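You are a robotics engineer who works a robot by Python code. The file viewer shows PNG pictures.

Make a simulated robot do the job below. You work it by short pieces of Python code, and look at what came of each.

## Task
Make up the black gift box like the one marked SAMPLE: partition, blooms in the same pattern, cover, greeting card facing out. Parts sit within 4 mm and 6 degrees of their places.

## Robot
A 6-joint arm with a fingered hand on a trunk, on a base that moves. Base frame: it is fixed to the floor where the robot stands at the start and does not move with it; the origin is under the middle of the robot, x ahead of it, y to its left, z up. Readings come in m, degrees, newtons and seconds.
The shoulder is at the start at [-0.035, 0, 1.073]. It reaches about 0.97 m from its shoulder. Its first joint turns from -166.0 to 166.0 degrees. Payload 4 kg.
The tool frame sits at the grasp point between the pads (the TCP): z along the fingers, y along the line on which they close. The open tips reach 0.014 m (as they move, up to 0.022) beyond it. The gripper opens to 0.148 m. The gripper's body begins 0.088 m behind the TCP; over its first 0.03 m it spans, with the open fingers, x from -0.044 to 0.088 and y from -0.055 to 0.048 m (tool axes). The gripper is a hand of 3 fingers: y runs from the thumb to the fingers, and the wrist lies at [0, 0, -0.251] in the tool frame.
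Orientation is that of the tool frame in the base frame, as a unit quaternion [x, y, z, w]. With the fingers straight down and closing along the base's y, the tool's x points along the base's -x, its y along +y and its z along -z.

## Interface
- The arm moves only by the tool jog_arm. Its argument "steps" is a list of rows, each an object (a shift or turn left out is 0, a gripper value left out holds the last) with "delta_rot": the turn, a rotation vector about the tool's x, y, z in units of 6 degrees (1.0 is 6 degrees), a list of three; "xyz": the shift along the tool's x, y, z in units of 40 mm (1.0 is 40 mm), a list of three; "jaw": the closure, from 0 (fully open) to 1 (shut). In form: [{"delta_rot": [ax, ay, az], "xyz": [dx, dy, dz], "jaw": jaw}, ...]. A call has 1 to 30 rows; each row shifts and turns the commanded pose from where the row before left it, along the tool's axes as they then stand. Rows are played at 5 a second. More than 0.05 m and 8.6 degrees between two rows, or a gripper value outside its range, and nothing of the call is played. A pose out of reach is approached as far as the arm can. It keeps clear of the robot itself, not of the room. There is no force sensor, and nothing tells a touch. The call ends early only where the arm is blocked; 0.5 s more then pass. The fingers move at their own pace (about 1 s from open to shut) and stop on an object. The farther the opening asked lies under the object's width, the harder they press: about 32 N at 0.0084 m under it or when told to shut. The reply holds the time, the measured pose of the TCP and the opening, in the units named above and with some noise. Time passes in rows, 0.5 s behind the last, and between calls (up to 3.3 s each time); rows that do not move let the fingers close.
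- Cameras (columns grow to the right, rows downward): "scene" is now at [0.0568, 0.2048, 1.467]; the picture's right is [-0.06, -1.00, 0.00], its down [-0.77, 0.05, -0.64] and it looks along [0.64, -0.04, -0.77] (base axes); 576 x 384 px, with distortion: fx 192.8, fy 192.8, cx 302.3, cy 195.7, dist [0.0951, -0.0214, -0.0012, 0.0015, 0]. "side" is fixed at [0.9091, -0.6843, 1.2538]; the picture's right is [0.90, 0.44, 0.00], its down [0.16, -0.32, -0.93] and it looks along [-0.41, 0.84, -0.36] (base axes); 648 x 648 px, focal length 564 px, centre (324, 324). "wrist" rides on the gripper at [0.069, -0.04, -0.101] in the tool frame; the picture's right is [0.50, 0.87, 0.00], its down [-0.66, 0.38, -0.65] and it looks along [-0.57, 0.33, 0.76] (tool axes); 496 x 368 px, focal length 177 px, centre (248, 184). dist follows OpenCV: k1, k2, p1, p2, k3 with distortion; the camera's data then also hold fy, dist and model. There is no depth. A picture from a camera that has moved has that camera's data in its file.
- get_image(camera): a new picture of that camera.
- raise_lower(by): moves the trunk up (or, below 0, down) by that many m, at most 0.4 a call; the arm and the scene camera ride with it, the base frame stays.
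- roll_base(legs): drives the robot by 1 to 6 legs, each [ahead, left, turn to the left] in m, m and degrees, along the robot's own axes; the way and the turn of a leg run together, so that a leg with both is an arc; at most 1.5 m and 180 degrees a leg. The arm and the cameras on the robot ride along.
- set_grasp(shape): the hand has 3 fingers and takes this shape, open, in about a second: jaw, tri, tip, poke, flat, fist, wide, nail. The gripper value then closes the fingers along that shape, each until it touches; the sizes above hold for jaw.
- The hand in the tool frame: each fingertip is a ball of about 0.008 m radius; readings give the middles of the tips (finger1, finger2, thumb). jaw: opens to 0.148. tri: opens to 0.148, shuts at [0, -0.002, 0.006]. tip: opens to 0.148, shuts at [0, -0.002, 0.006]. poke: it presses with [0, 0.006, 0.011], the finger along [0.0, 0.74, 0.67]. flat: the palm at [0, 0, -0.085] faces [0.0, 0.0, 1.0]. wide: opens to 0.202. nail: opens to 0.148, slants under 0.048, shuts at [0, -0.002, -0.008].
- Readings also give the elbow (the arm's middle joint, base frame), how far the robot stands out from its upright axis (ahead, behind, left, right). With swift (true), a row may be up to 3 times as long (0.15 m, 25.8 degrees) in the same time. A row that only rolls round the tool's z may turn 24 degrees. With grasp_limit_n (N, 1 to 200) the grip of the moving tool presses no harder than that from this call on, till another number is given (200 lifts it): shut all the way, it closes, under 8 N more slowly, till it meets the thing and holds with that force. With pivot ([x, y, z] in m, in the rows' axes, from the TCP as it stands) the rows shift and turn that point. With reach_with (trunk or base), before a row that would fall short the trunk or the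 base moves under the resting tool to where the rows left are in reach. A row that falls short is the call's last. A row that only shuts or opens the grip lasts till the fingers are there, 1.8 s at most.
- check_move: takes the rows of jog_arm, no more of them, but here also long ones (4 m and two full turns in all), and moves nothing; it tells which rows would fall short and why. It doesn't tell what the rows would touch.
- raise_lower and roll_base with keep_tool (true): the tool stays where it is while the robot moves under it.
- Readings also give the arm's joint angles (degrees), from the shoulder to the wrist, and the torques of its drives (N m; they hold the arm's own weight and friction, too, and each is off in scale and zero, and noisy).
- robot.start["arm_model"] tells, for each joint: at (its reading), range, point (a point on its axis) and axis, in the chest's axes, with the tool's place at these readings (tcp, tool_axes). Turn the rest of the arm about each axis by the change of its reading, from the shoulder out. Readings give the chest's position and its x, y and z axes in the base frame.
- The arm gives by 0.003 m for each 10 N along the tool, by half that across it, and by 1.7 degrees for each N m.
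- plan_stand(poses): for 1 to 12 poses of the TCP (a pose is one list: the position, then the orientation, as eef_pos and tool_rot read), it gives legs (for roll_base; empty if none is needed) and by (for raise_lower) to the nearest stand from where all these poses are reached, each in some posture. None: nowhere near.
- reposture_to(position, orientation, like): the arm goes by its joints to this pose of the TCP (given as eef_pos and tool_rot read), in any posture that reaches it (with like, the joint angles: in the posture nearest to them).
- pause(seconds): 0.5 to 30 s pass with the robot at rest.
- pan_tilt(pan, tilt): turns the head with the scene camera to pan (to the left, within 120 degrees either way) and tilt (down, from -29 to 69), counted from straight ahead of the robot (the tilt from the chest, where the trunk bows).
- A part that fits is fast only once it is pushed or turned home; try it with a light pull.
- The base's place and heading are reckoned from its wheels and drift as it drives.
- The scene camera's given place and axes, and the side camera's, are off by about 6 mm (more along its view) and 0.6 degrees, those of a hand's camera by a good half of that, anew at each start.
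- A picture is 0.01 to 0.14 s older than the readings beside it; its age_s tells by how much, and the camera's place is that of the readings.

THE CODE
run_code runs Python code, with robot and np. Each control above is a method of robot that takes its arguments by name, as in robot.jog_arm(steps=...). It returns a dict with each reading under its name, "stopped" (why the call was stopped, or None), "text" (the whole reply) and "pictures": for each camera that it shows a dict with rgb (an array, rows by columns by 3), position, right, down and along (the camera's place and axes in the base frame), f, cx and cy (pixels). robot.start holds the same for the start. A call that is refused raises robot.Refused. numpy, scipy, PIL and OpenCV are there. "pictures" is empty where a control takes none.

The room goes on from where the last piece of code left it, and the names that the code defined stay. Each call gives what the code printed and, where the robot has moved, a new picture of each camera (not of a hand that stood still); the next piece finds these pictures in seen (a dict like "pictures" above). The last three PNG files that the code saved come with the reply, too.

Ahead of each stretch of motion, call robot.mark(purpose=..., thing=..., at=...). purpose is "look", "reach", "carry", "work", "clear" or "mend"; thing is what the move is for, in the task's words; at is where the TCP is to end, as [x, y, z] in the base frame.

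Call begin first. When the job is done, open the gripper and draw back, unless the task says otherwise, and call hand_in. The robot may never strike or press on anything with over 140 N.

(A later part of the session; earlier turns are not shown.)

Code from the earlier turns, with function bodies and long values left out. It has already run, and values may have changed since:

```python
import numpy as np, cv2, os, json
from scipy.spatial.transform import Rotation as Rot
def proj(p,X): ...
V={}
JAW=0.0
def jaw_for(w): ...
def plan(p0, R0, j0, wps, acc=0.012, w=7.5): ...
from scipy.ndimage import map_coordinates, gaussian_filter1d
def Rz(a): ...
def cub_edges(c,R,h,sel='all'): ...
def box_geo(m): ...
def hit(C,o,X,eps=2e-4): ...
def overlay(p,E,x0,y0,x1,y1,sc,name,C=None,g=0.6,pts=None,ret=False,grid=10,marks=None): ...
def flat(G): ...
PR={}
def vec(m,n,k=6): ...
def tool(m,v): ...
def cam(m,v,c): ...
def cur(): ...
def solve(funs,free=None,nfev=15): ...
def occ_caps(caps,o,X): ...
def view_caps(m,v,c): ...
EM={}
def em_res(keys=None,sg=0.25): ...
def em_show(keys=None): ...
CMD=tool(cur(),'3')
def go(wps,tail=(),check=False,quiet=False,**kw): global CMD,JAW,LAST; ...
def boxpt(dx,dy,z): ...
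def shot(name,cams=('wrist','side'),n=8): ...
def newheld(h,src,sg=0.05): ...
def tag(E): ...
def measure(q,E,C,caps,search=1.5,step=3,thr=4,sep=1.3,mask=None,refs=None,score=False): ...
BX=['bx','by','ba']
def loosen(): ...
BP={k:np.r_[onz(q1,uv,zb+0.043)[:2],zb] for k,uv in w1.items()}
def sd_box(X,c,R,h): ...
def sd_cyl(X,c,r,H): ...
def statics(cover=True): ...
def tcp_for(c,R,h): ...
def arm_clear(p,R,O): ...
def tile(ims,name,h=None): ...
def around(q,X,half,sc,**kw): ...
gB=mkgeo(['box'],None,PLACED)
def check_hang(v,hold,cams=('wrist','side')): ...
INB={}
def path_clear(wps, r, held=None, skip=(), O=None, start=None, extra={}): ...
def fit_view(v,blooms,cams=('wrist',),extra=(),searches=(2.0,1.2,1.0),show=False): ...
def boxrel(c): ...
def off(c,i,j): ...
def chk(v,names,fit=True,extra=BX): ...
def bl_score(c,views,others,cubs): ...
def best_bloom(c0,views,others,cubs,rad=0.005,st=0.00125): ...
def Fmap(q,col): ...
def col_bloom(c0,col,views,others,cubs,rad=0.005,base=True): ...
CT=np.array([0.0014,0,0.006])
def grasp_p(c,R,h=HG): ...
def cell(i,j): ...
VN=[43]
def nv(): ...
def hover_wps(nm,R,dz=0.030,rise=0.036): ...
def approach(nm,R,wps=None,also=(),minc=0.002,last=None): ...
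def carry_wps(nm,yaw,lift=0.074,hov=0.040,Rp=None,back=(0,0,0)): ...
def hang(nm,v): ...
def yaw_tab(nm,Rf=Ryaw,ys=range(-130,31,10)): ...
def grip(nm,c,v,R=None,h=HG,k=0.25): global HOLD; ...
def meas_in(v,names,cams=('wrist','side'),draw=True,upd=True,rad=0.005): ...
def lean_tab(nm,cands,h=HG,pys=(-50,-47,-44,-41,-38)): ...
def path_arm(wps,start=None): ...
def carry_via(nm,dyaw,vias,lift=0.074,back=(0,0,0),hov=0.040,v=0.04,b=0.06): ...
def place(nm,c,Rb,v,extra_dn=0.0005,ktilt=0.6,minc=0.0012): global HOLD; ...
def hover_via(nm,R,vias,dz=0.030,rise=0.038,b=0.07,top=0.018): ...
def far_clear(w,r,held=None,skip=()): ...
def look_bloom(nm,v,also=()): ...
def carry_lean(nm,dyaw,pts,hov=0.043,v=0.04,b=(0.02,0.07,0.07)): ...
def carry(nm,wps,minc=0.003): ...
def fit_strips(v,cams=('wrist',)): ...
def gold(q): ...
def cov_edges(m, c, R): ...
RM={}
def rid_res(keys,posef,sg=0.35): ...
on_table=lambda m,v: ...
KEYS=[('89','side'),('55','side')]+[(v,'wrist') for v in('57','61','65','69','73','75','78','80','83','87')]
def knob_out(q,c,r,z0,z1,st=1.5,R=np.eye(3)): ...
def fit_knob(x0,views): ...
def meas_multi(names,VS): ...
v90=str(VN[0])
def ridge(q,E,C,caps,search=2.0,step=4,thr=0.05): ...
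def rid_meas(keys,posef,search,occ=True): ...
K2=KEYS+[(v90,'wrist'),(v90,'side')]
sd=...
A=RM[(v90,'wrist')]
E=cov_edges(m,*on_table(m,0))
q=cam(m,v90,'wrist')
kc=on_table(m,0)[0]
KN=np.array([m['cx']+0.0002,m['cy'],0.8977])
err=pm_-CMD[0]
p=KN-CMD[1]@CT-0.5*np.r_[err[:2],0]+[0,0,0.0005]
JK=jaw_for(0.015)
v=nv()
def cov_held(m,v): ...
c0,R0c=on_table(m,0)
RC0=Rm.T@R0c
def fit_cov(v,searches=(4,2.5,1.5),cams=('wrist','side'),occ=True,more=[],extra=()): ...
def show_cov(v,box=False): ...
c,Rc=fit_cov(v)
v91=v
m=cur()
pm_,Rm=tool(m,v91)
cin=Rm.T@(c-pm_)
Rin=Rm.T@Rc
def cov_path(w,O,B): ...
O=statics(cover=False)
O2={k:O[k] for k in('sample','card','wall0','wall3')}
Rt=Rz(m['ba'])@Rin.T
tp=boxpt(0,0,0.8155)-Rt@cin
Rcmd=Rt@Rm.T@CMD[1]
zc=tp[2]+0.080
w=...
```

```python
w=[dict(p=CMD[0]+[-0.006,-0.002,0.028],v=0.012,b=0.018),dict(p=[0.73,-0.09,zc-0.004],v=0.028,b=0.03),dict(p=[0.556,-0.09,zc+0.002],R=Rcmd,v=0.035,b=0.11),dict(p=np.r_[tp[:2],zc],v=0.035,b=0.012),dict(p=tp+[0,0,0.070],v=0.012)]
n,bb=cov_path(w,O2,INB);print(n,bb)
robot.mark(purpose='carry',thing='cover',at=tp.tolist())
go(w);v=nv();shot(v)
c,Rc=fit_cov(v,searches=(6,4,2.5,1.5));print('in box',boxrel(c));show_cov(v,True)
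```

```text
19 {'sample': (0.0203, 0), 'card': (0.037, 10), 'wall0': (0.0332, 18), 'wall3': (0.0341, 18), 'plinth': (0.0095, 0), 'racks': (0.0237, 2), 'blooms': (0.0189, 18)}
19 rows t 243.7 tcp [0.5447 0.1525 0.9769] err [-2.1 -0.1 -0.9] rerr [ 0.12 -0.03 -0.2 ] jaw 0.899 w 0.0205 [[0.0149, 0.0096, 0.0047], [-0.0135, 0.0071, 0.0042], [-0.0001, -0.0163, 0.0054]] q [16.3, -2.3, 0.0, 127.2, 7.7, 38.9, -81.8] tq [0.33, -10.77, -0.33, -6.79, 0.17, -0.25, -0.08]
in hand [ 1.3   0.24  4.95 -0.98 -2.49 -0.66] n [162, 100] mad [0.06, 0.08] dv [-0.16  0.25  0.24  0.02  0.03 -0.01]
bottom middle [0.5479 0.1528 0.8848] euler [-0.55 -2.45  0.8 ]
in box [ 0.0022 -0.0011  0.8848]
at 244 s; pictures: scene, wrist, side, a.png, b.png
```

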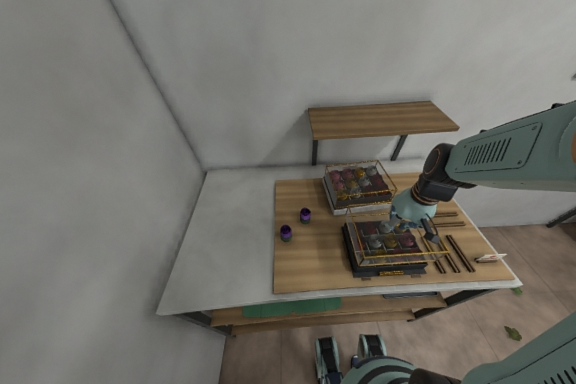

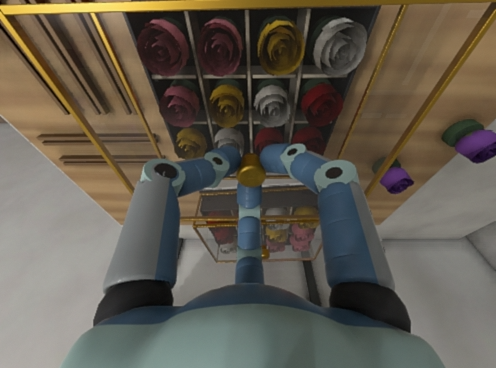

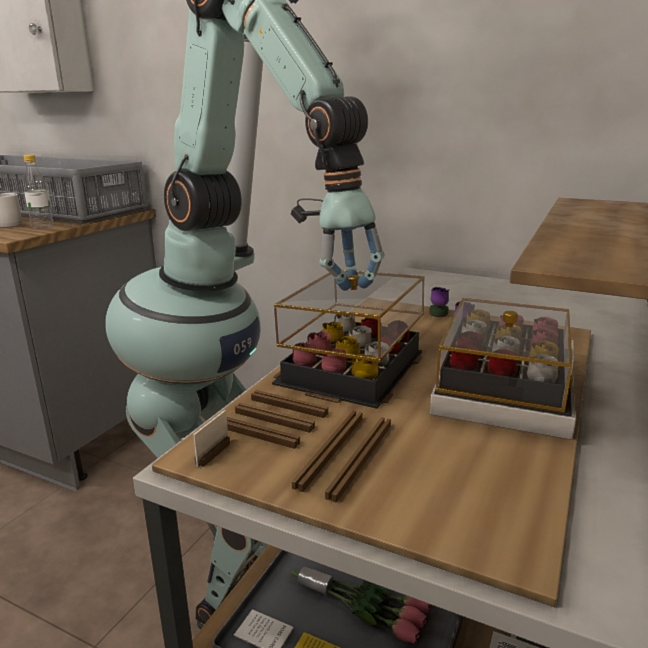

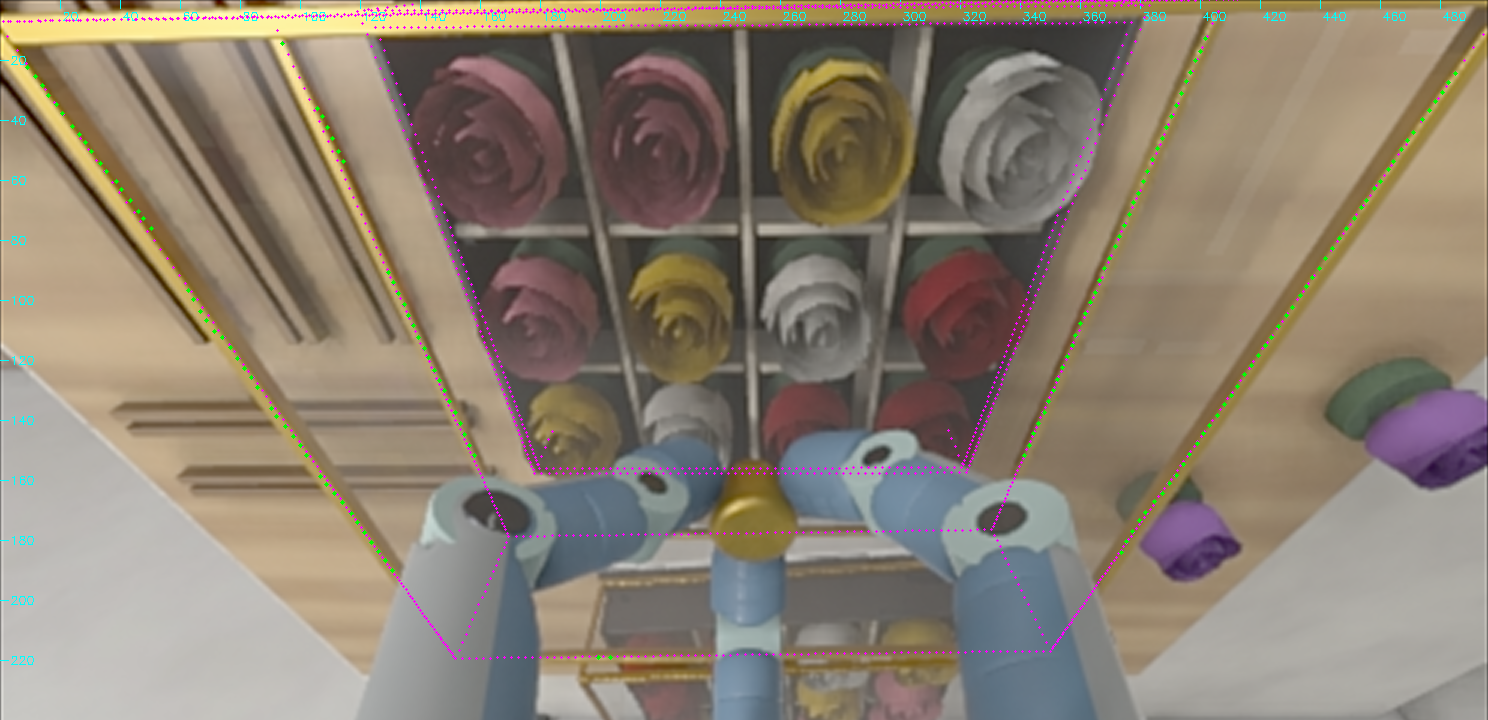

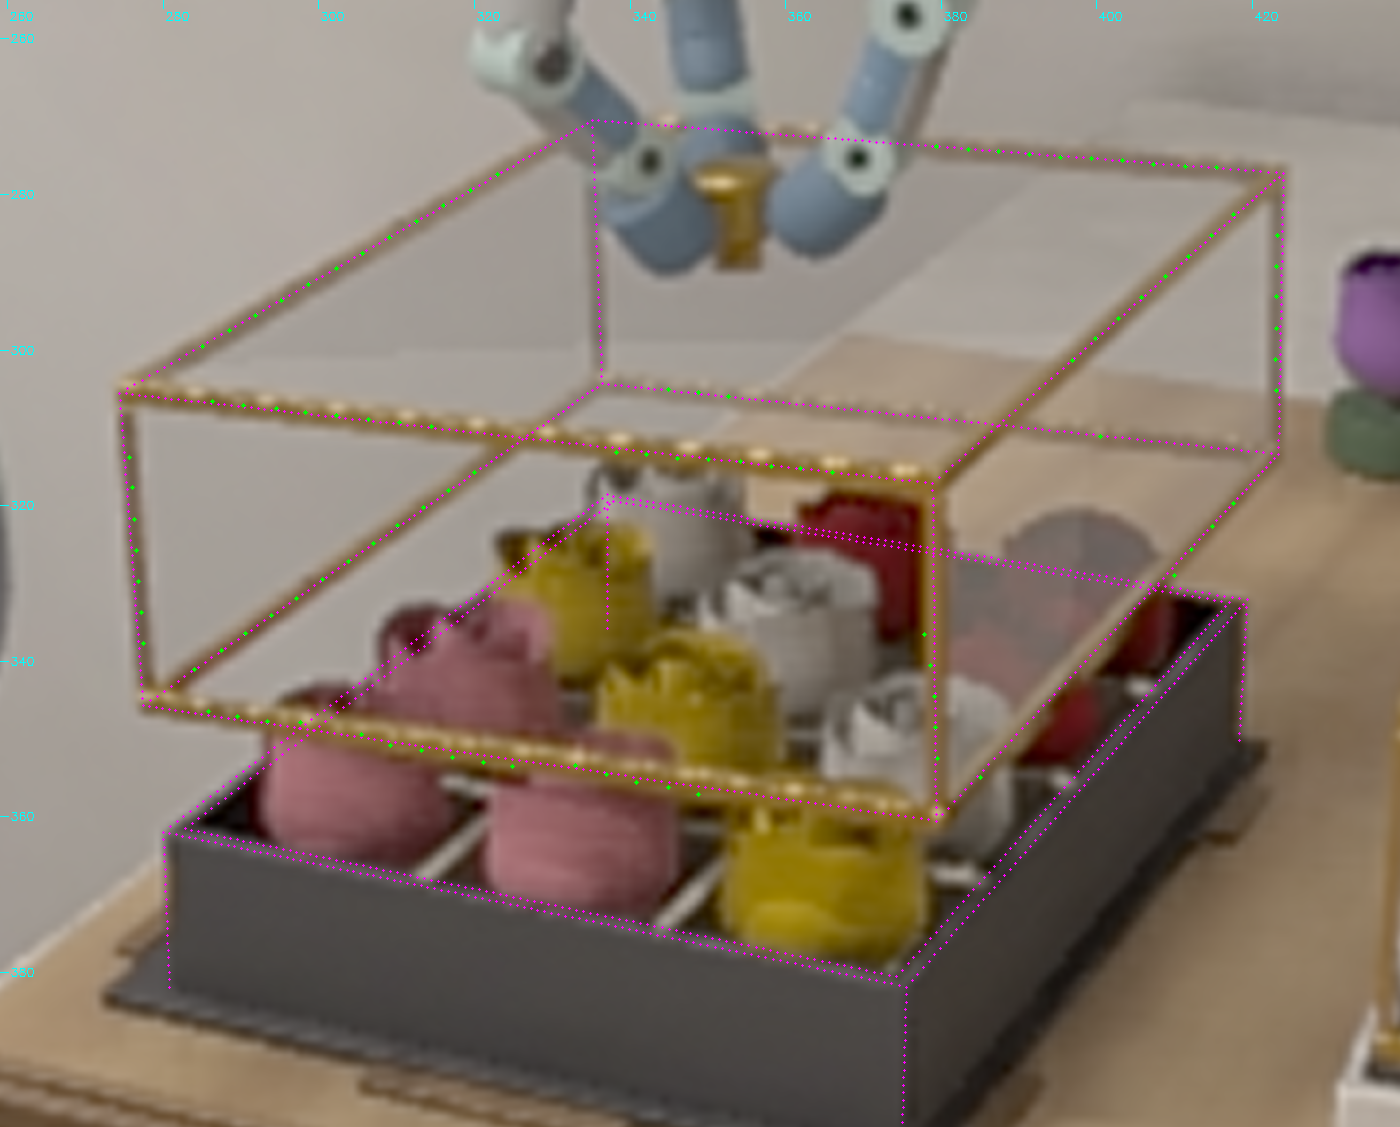

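```python
v92=v
def near_edge(v,posef):
    m=cur();q=cam(m,v,'wrist');c,R=posef(m,v);G=gold(q);out=[]
    for y in np.linspace(-0.095,0.095,30):
        X=c+R@[-m['cw']/2+0.0018,y,m['czt']];u=proj(q,X)[0]
        if not(12<u[0]<484): continue
        ys=np.arange(max(u[1]-5,1.5),u[1]+9,0.1);im=q['rgb']
        pr=np.stack([map_coordinates(im[...,k],[np.repeat(ys[:,None]-.5,5,1),np.repeat((u[0]-.5+np.arange(-2,3))[None],len(ys),0)],order=1).mean(1) for k in range(3)],1)
        s=(pr[:,0]+pr[:,1])/2-pr[:,2];d=-gaussian_filter1d(s,6,order=1,mode='nearest')*10;j=np.argmax(d)
        if d[j]>8 and 0<j<len(ys)-1: out.append((y,u[0],ys[j]))
    return np.array(out)
def near_res(v,A,posef,sg=0.4):
    def f(m):
        q=cam(m,v,'wrist');c,R=posef(m,v);U=proj(q,c+np.c_[np.full(len(A),-m['cw']/2+m['nb']),A[:,0],np.full(len(A),m['czt'])]@R.T)
        sl=np.polyfit(U[:,0],U[:,1],1)[0];return (U[:,1]+sl*(A[:,1]-U[:,0])-A[:,2])/sg/np.sqrt(len(A)/5)
    return f
PR['nb']=[0.0018,0.0018,0.003]
for vv in(v90,v91):
    A=near_edge(vv,on_table);solve([near_res(vv,A,on_table)],free=lambda k:k=='nb');print(vv,len(A),PR['nb'][0],np.round(near_res(vv,A,on_table,1)(cur())[::5]*np.sqrt(len(A)/5),2))
def box_meas(v,cams,search,posef):
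    m=cur();c_,R_=posef(m,v)
    for cn in cams:
        G=gB(m,v);C,E=flat(G);refs=sum([[None]*len(g[1]) if k in('box','cover') else [e.ref for e in tag(g[1])] for k,g in G.items()],[])
        caps=view_caps(m,v,cn)+[(b+[0,0,0.018],b+[0,0,0.042],0.025) for b in INB.values()]+[(a,b,0.0045) for a,b in cov_edges(m,c_,R_)]
        EM[(v,cn)]=(gB,measure(cam(m,v,cn),E,C,caps,refs=refs,search=search,step=2,thr=2.5))
def fit_both(v,searches=(2.5,1.5,1.2),posef=None,keys=lambda k:k.startswith('hc')):
    posef=posef or cov_held;K=[(v,'wrist'),(v,'side')];loosen()
    for s_ in searches:
        rid_meas(K,posef,s_);box_meas(v,('wrist','side'),min(s_,2.0)*0.8,posef);A=near_edge(v,posef)
        F=[rid_res(K,posef),em_res(K)]+([near_res(v,A,posef)] if len(A)>6 else [])
        sd=solve(F,free=lambda k:keys(k) or k.startswith('v%s_'%v) or k in BX,nfev=8)
    em_show(K);m=cur();c,R=posef(m,v);e=Rot.from_matrix(Rz(m['ba']).T@R).as_euler('xyz',degrees=True)
    print('box',[round(float(m[k]),4) for k in BX],'dv',np.round(vec(m,'v%s_'%v)*[1e3,1e3,1e3,57.3,57.3,57.3],2),'near',len(A),np.round(np.median(F[-1](m)),2) if len(A)>6 else '')
    print('in hand',np.round(vec(m,'hc')*[1e3,1e3,1e3,57.3,57.3,57.3],2));print('bottom in box',np.round(boxrel(c)*1e3,1),'euler',np.round(e,2));return c,R
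c,Rc=fit_both(v92);show_cov(v92,True)
```

```text
90 30 0.0021645367443780964 [ 0.71  0.52  0.22  0.12 -0.18 -0.78]
91 29 0.0025254907005904034 [ 1.39  0.85  0.52 -0.11 -0.65 -1.28]
92 wrist 544 mad 0.23 rms 0.38 | 92 side 91 mad 0.10 rms 0.23 | 
box [0.5457, 0.1537, 0.0056] dv [ 0.07  0.44  0.09 -0.04 -0.01 -0.06] near 30 -0.1
in hand [ 1.84  0.11  4.92 -0.98 -2.43 -0.91]
bottom in box [  1.9  -0.6 884.6] euler [-0.61 -2.44  0.68]
at 244 s; pictures: a.png, b.png
```

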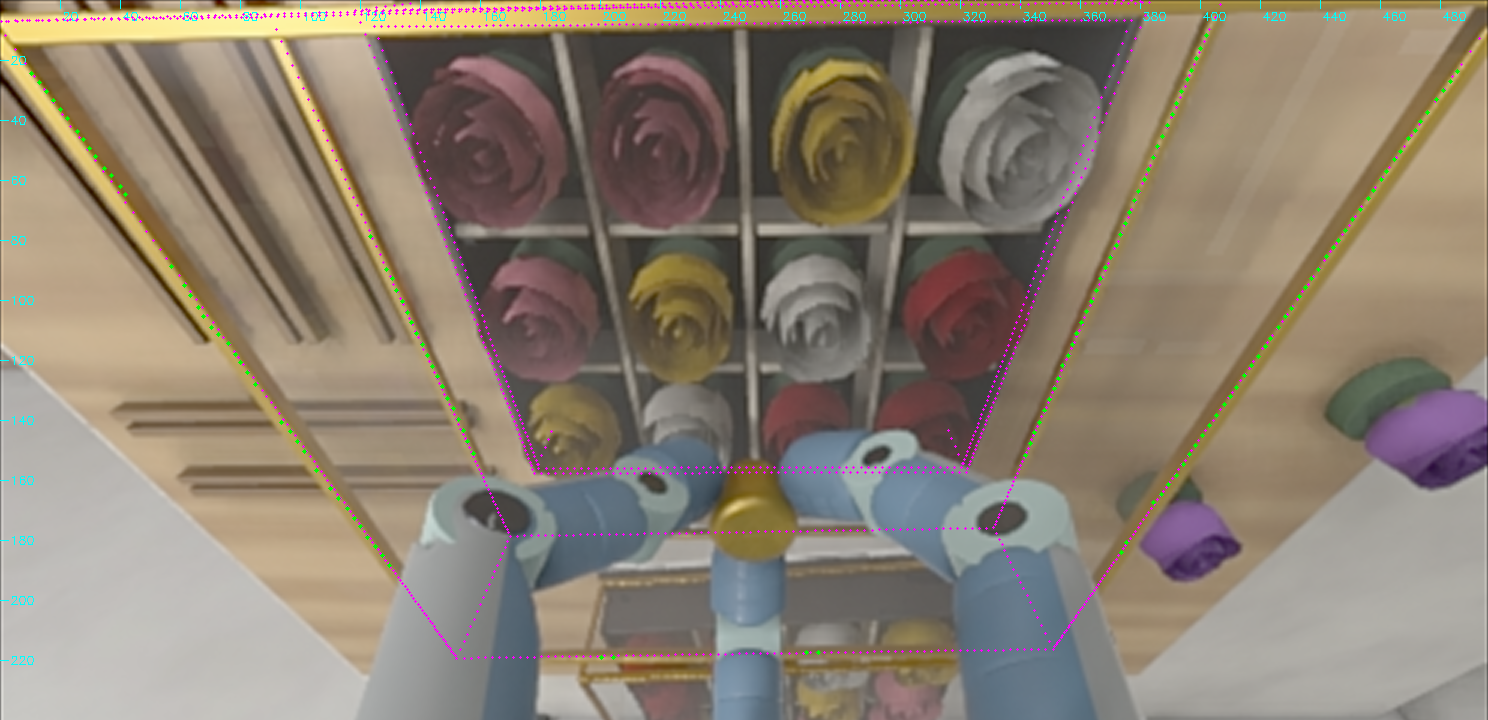

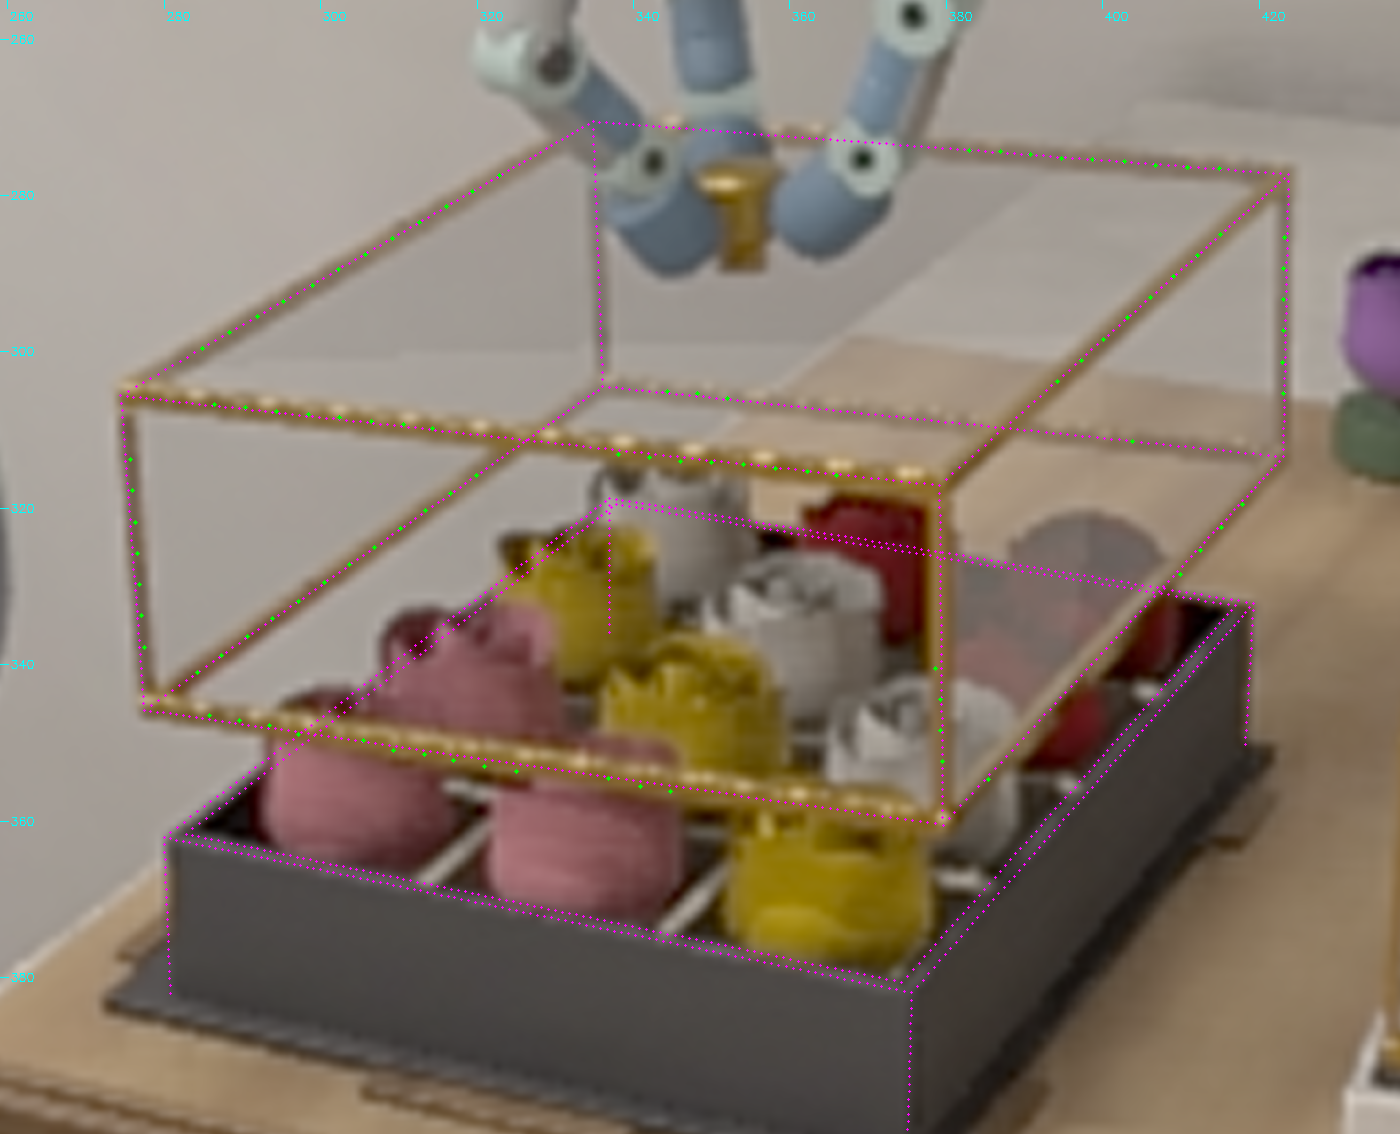

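```python
def cov_cmd(v,c,Rc,z,dxy=(0,0),kerr=0.3):
    m=cur();pm_,Rm=tool(m,v);Rd=Rz(m['ba']);Q=Rd@Rc.T;cd=boxpt(dxy[0],dxy[1],z);p0,R0_=V[v]['cmd']
    err=V[v]['pose'][0]-p0
    return cd+Q@(p0-c)+kerr*np.r_[err[:2],0],Q@R0_
p,R=cov_cmd(v92,c,Rz(np.radians(-0.06))@Rc,0.8580)
robot.mark(purpose='carry',thing='cover',at=tp.tolist())
go([dict(p=p+[0,0,0.010],R=R,v=0.008,b=0.005),dict(p=p,v=0.007)]);v=nv();shot(v)
c,Rc=fit_both(v,searches=(3.5,2.5,1.5,1.2));show_cov(v,True)
```

```text
5 rows t 245.0 tcp [0.547  0.1518 0.9498] err [-1.2 -0.4 -1.3] rerr [ 0.18 -0.15 -0.15] jaw 0.899 w 0.0205 [[0.0149, 0.0096, 0.0047], [-0.0135, 0.0071, 0.0042], [-0.0001, -0.0163, 0.0054]] q [16.2, 2.1, 0.0, 126.8, 7.9, 37.3, -81.6] tq [0.56, -12.68, -0.07, -6.22, 0.08, -0.21, -0.05]
93 wrist 550 mad 0.23 rms 0.42 | 93 side 27 mad 0.08 rms 0.23 | 
box [0.5461, 0.1533, 0.005] dv [ 0.66 -0.06  0.37 -0.09 -0.01 -0.04] near 30 -0.01
in hand [ 1.68 -0.2   4.71 -1.23 -2.71 -0.72]
bottom in box [  1.2  -0.7 858. ] euler [ 0.12 -0.49 -0.01]
at 245 s; pictures: scene, wrist, side, a.png, b.png
```

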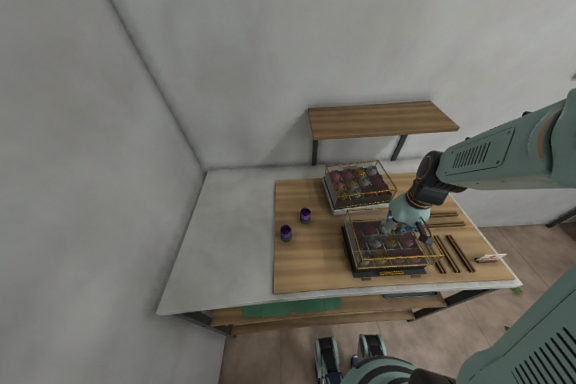

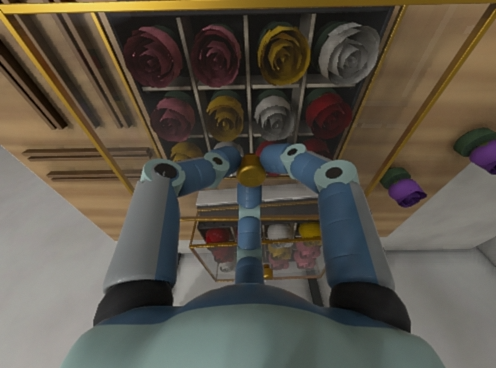

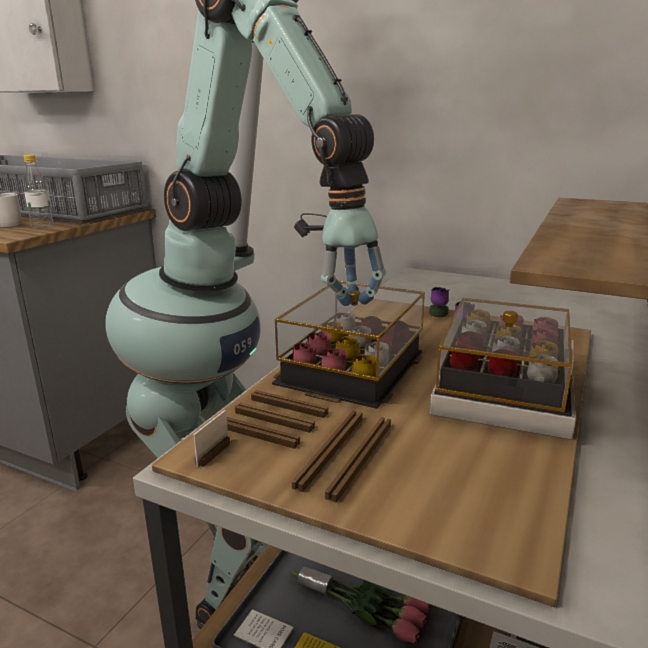

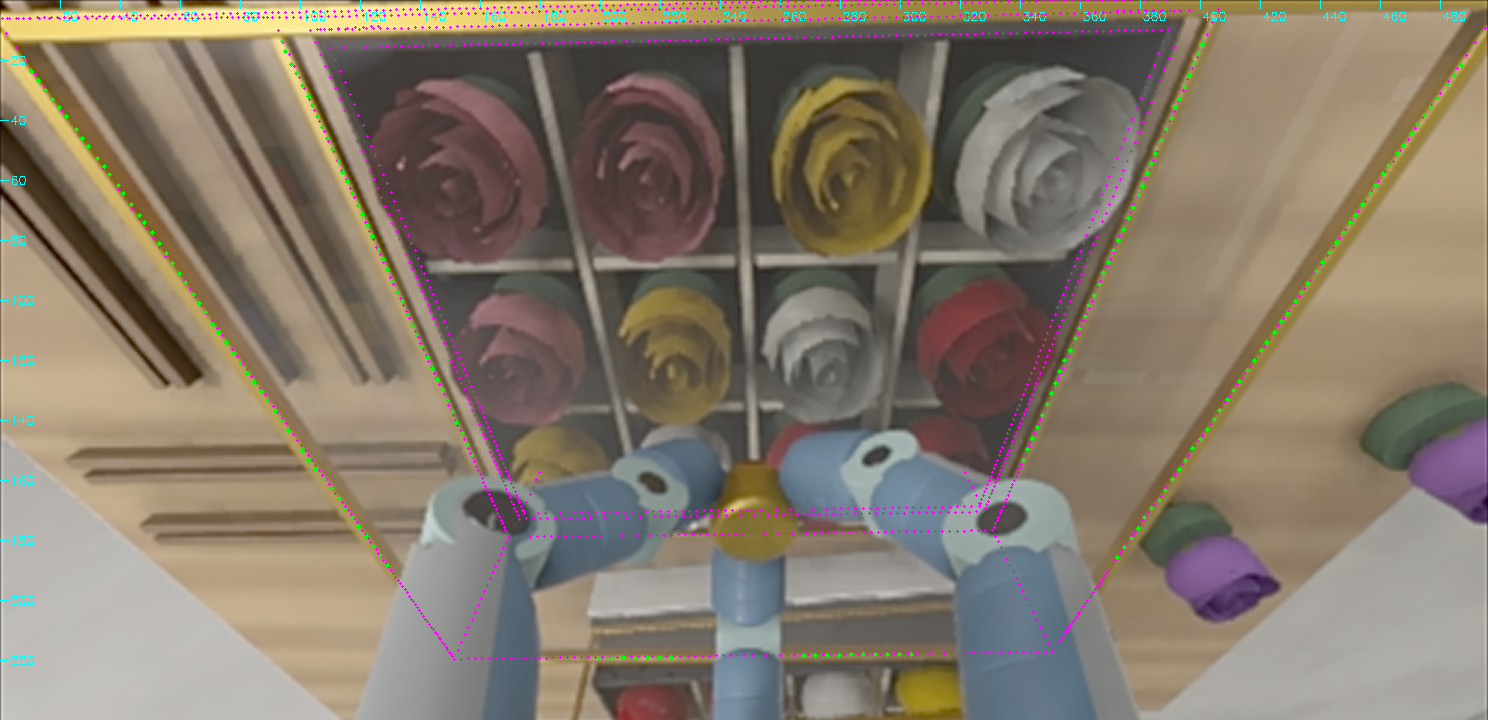

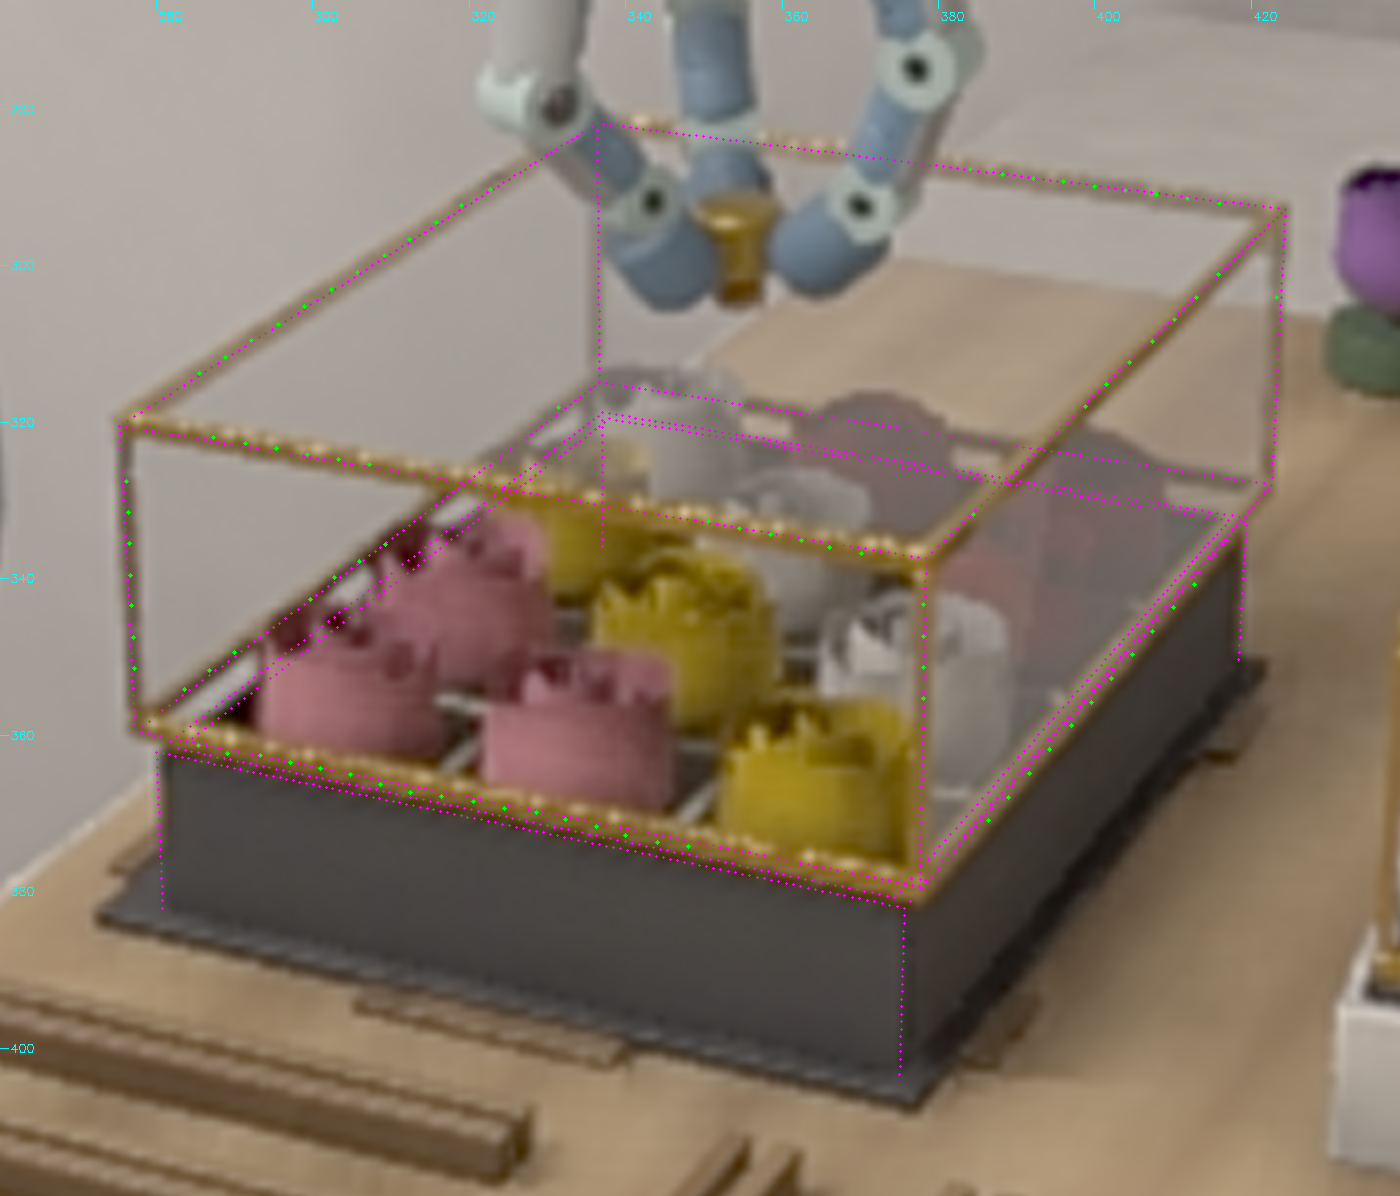

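```python
p,R=cov_cmd(v,c,Rc,0.8560,dxy=(-0.0002,0.0002),kerr=0.1)
robot.mark(purpose='carry',thing='cover',at=tp.tolist())
go([dict(p=p,R=R,v=0.002,b=0.001),dict(p=p-[0,0,0.011],v=0.004)]);v=nv();shot(v)
c,Rc=fit_both(v,searches=(3,2,1.5,1.2));show_cov(v,True)
```

```text
5 rows t 246.3 tcp [0.5457 0.1516 0.9368] err [-1.7 -1.6 -1.4] rerr [-0.11 -0.11 -0.19] jaw 0.899 w 0.0203 [[0.0149, 0.0096, 0.0047], [-0.0135, 0.0071, 0.0042], [-0.0001, -0.0163, 0.0054]] q [15.7, 3.6, 0.0, 127.4, 7.1, 35.5, -80.6] tq [0.66, -13.33, 0.33, -5.85, 0.12, -0.12, -0.01]
94 wrist 603 mad 0.55 rms 0.57 | 94 side 61 mad 0.16 rms 0.26 | 
box [0.5459, 0.1536, 0.0043] dv [ 0.47  0.5   0.27  0.01 -0.1  -0.05] near 30 0.19
in hand [ 1.64  0.01  4.44 -1.13 -2.88 -0.76]
bottom in box [ -0.5  -1.2 845.1] euler [-0.37 -0.14  0.  ]
at 246 s; pictures: scene, wrist, side, a.png, b.png
```

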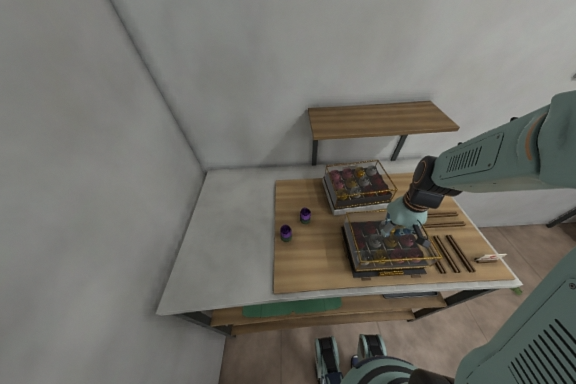

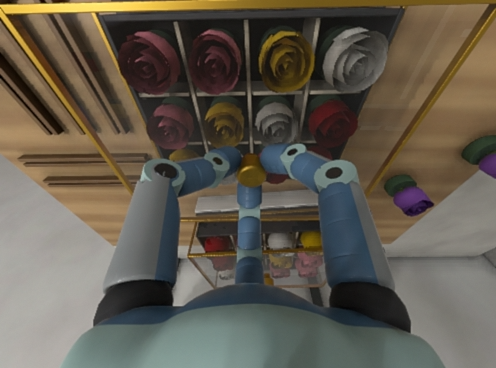

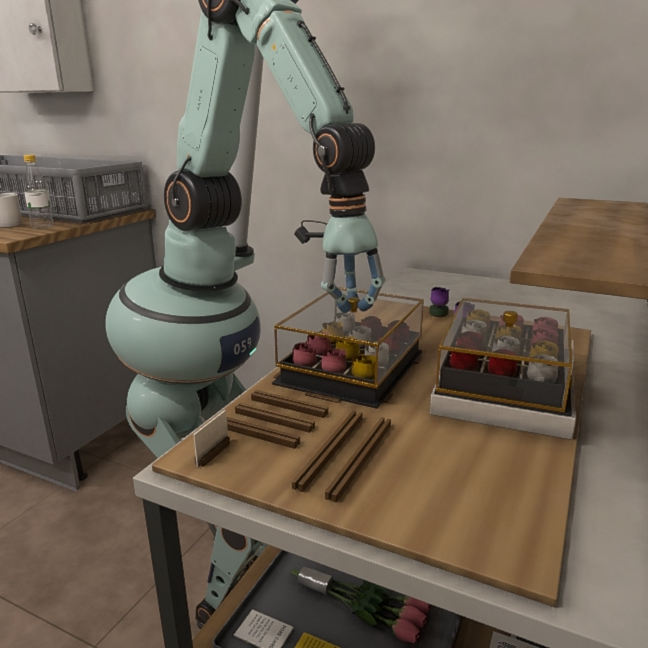

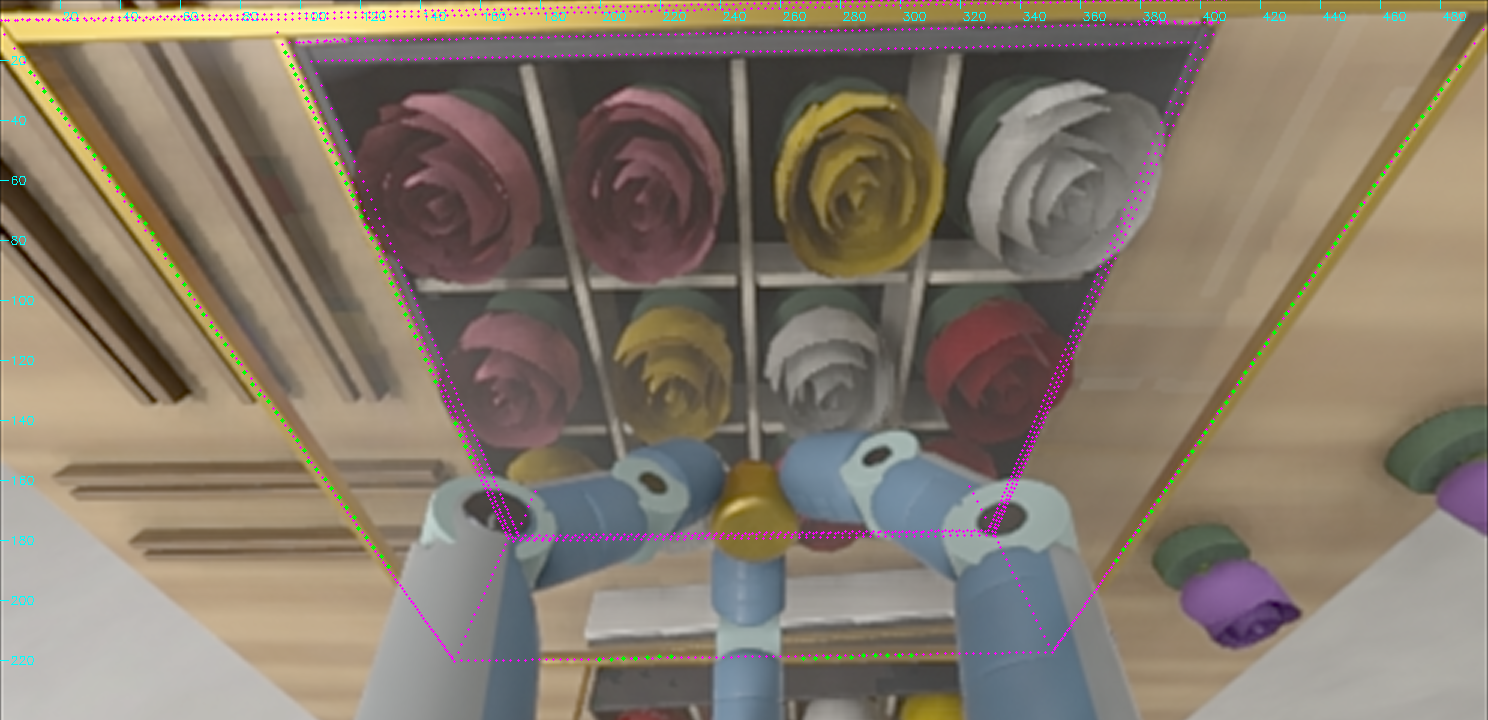

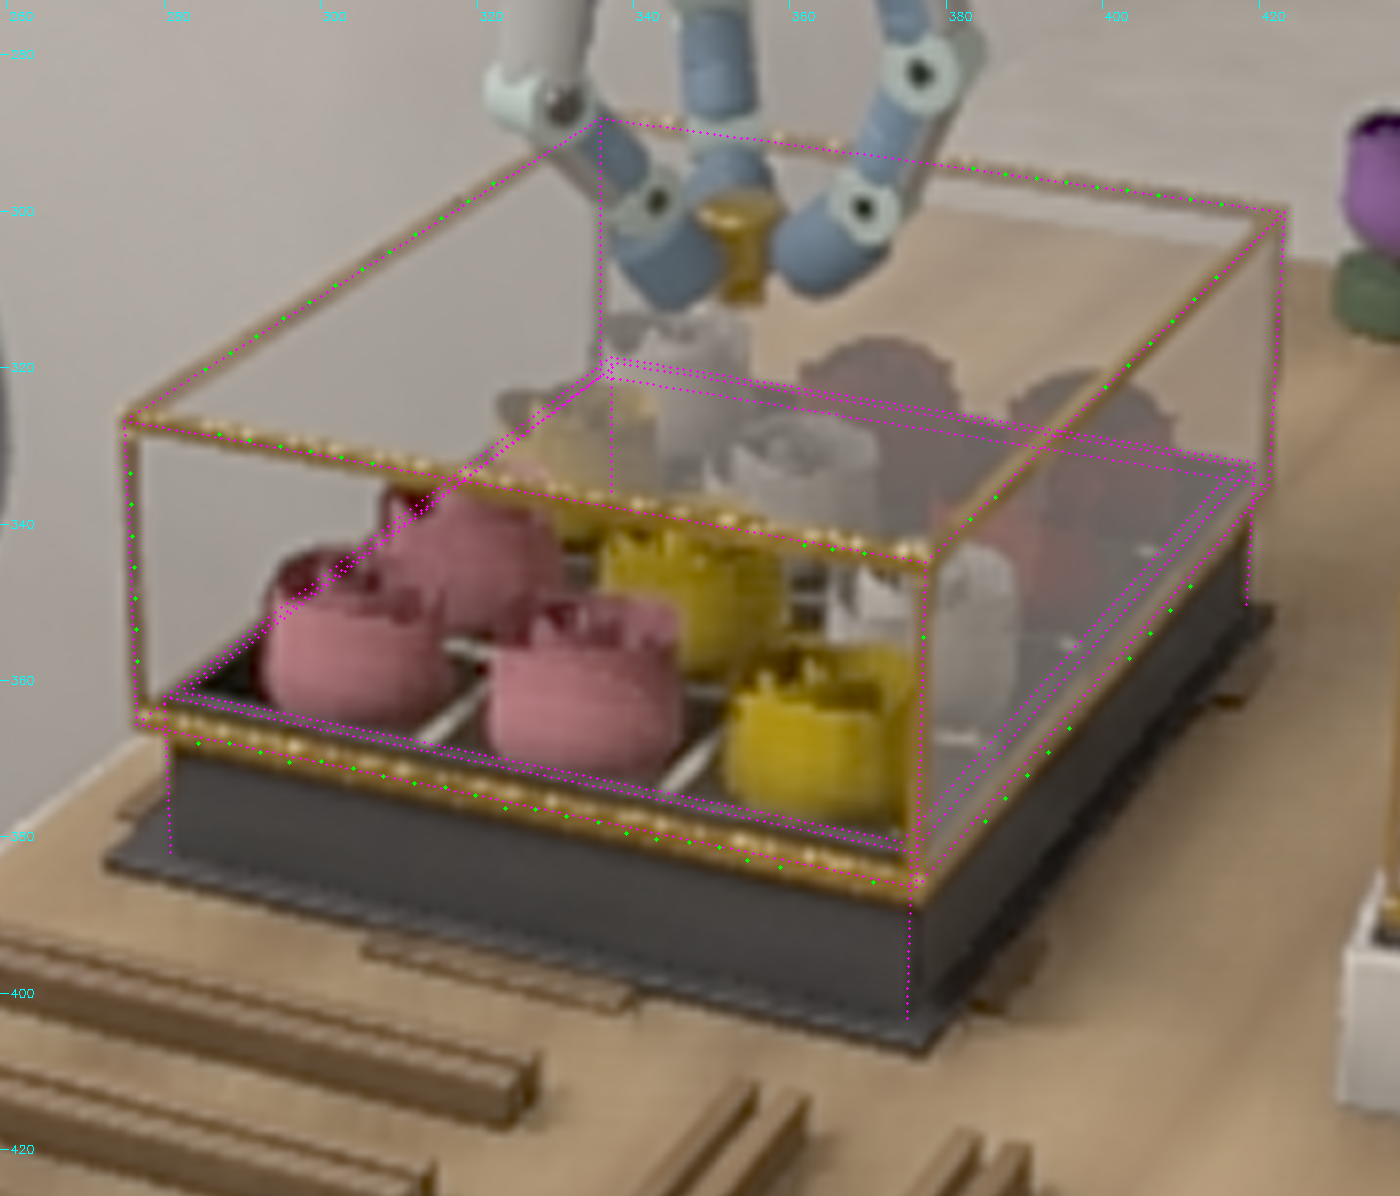

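```python
p=CMD[0]+[0.0003,0.0008,0.8155-c[2]]
robot.mark(purpose='carry',thing='cover',at=p.tolist())
go([dict(p=p+[0,0,0.004],v=0.008,b=0.001),dict(p=p-[0,0,0.0028],v=0.003)]);v=nv();shot(v)
c,Rc=fit_both(v,searches=(4,2,1.5,1.2));show_cov(v,True)
```

```text
7 rows t 248.1 tcp [0.546  0.1535 0.9068] err [-1.8 -0.5  1. ] rerr [-0.13 -0.17 -0.13] jaw 0.899 w 0.0208 [[0.0149, 0.0096, 0.0047], [-0.0135, 0.0071, 0.0042], [-0.0001, -0.0163, 0.0054]] q [15.2, 7.3, 0.0, 128.9, 8.0, 30.3, -81.3] tq [0.94, -10.45, 0.37, -3.81, 0.17, -0.23, -0.1]
95 wrist 553 mad 0.32 rms 0.49 | 95 side 54 mad 0.18 rms 0.26 | 
box [0.5456, 0.1544, 0.0069] dv [ 0.15  0.78  0.4  -0.02 -0.04 -0.04] near 30 -0.05
in hand [ 1.5  -0.15  4.13 -1.55 -2.63 -0.6 ]
bottom in box [ -0.3   0.6 815.6] euler [ 0.08 -0.14 -0.18]
at 248 s; pictures: scene, wrist, side, a.png, b.png
```

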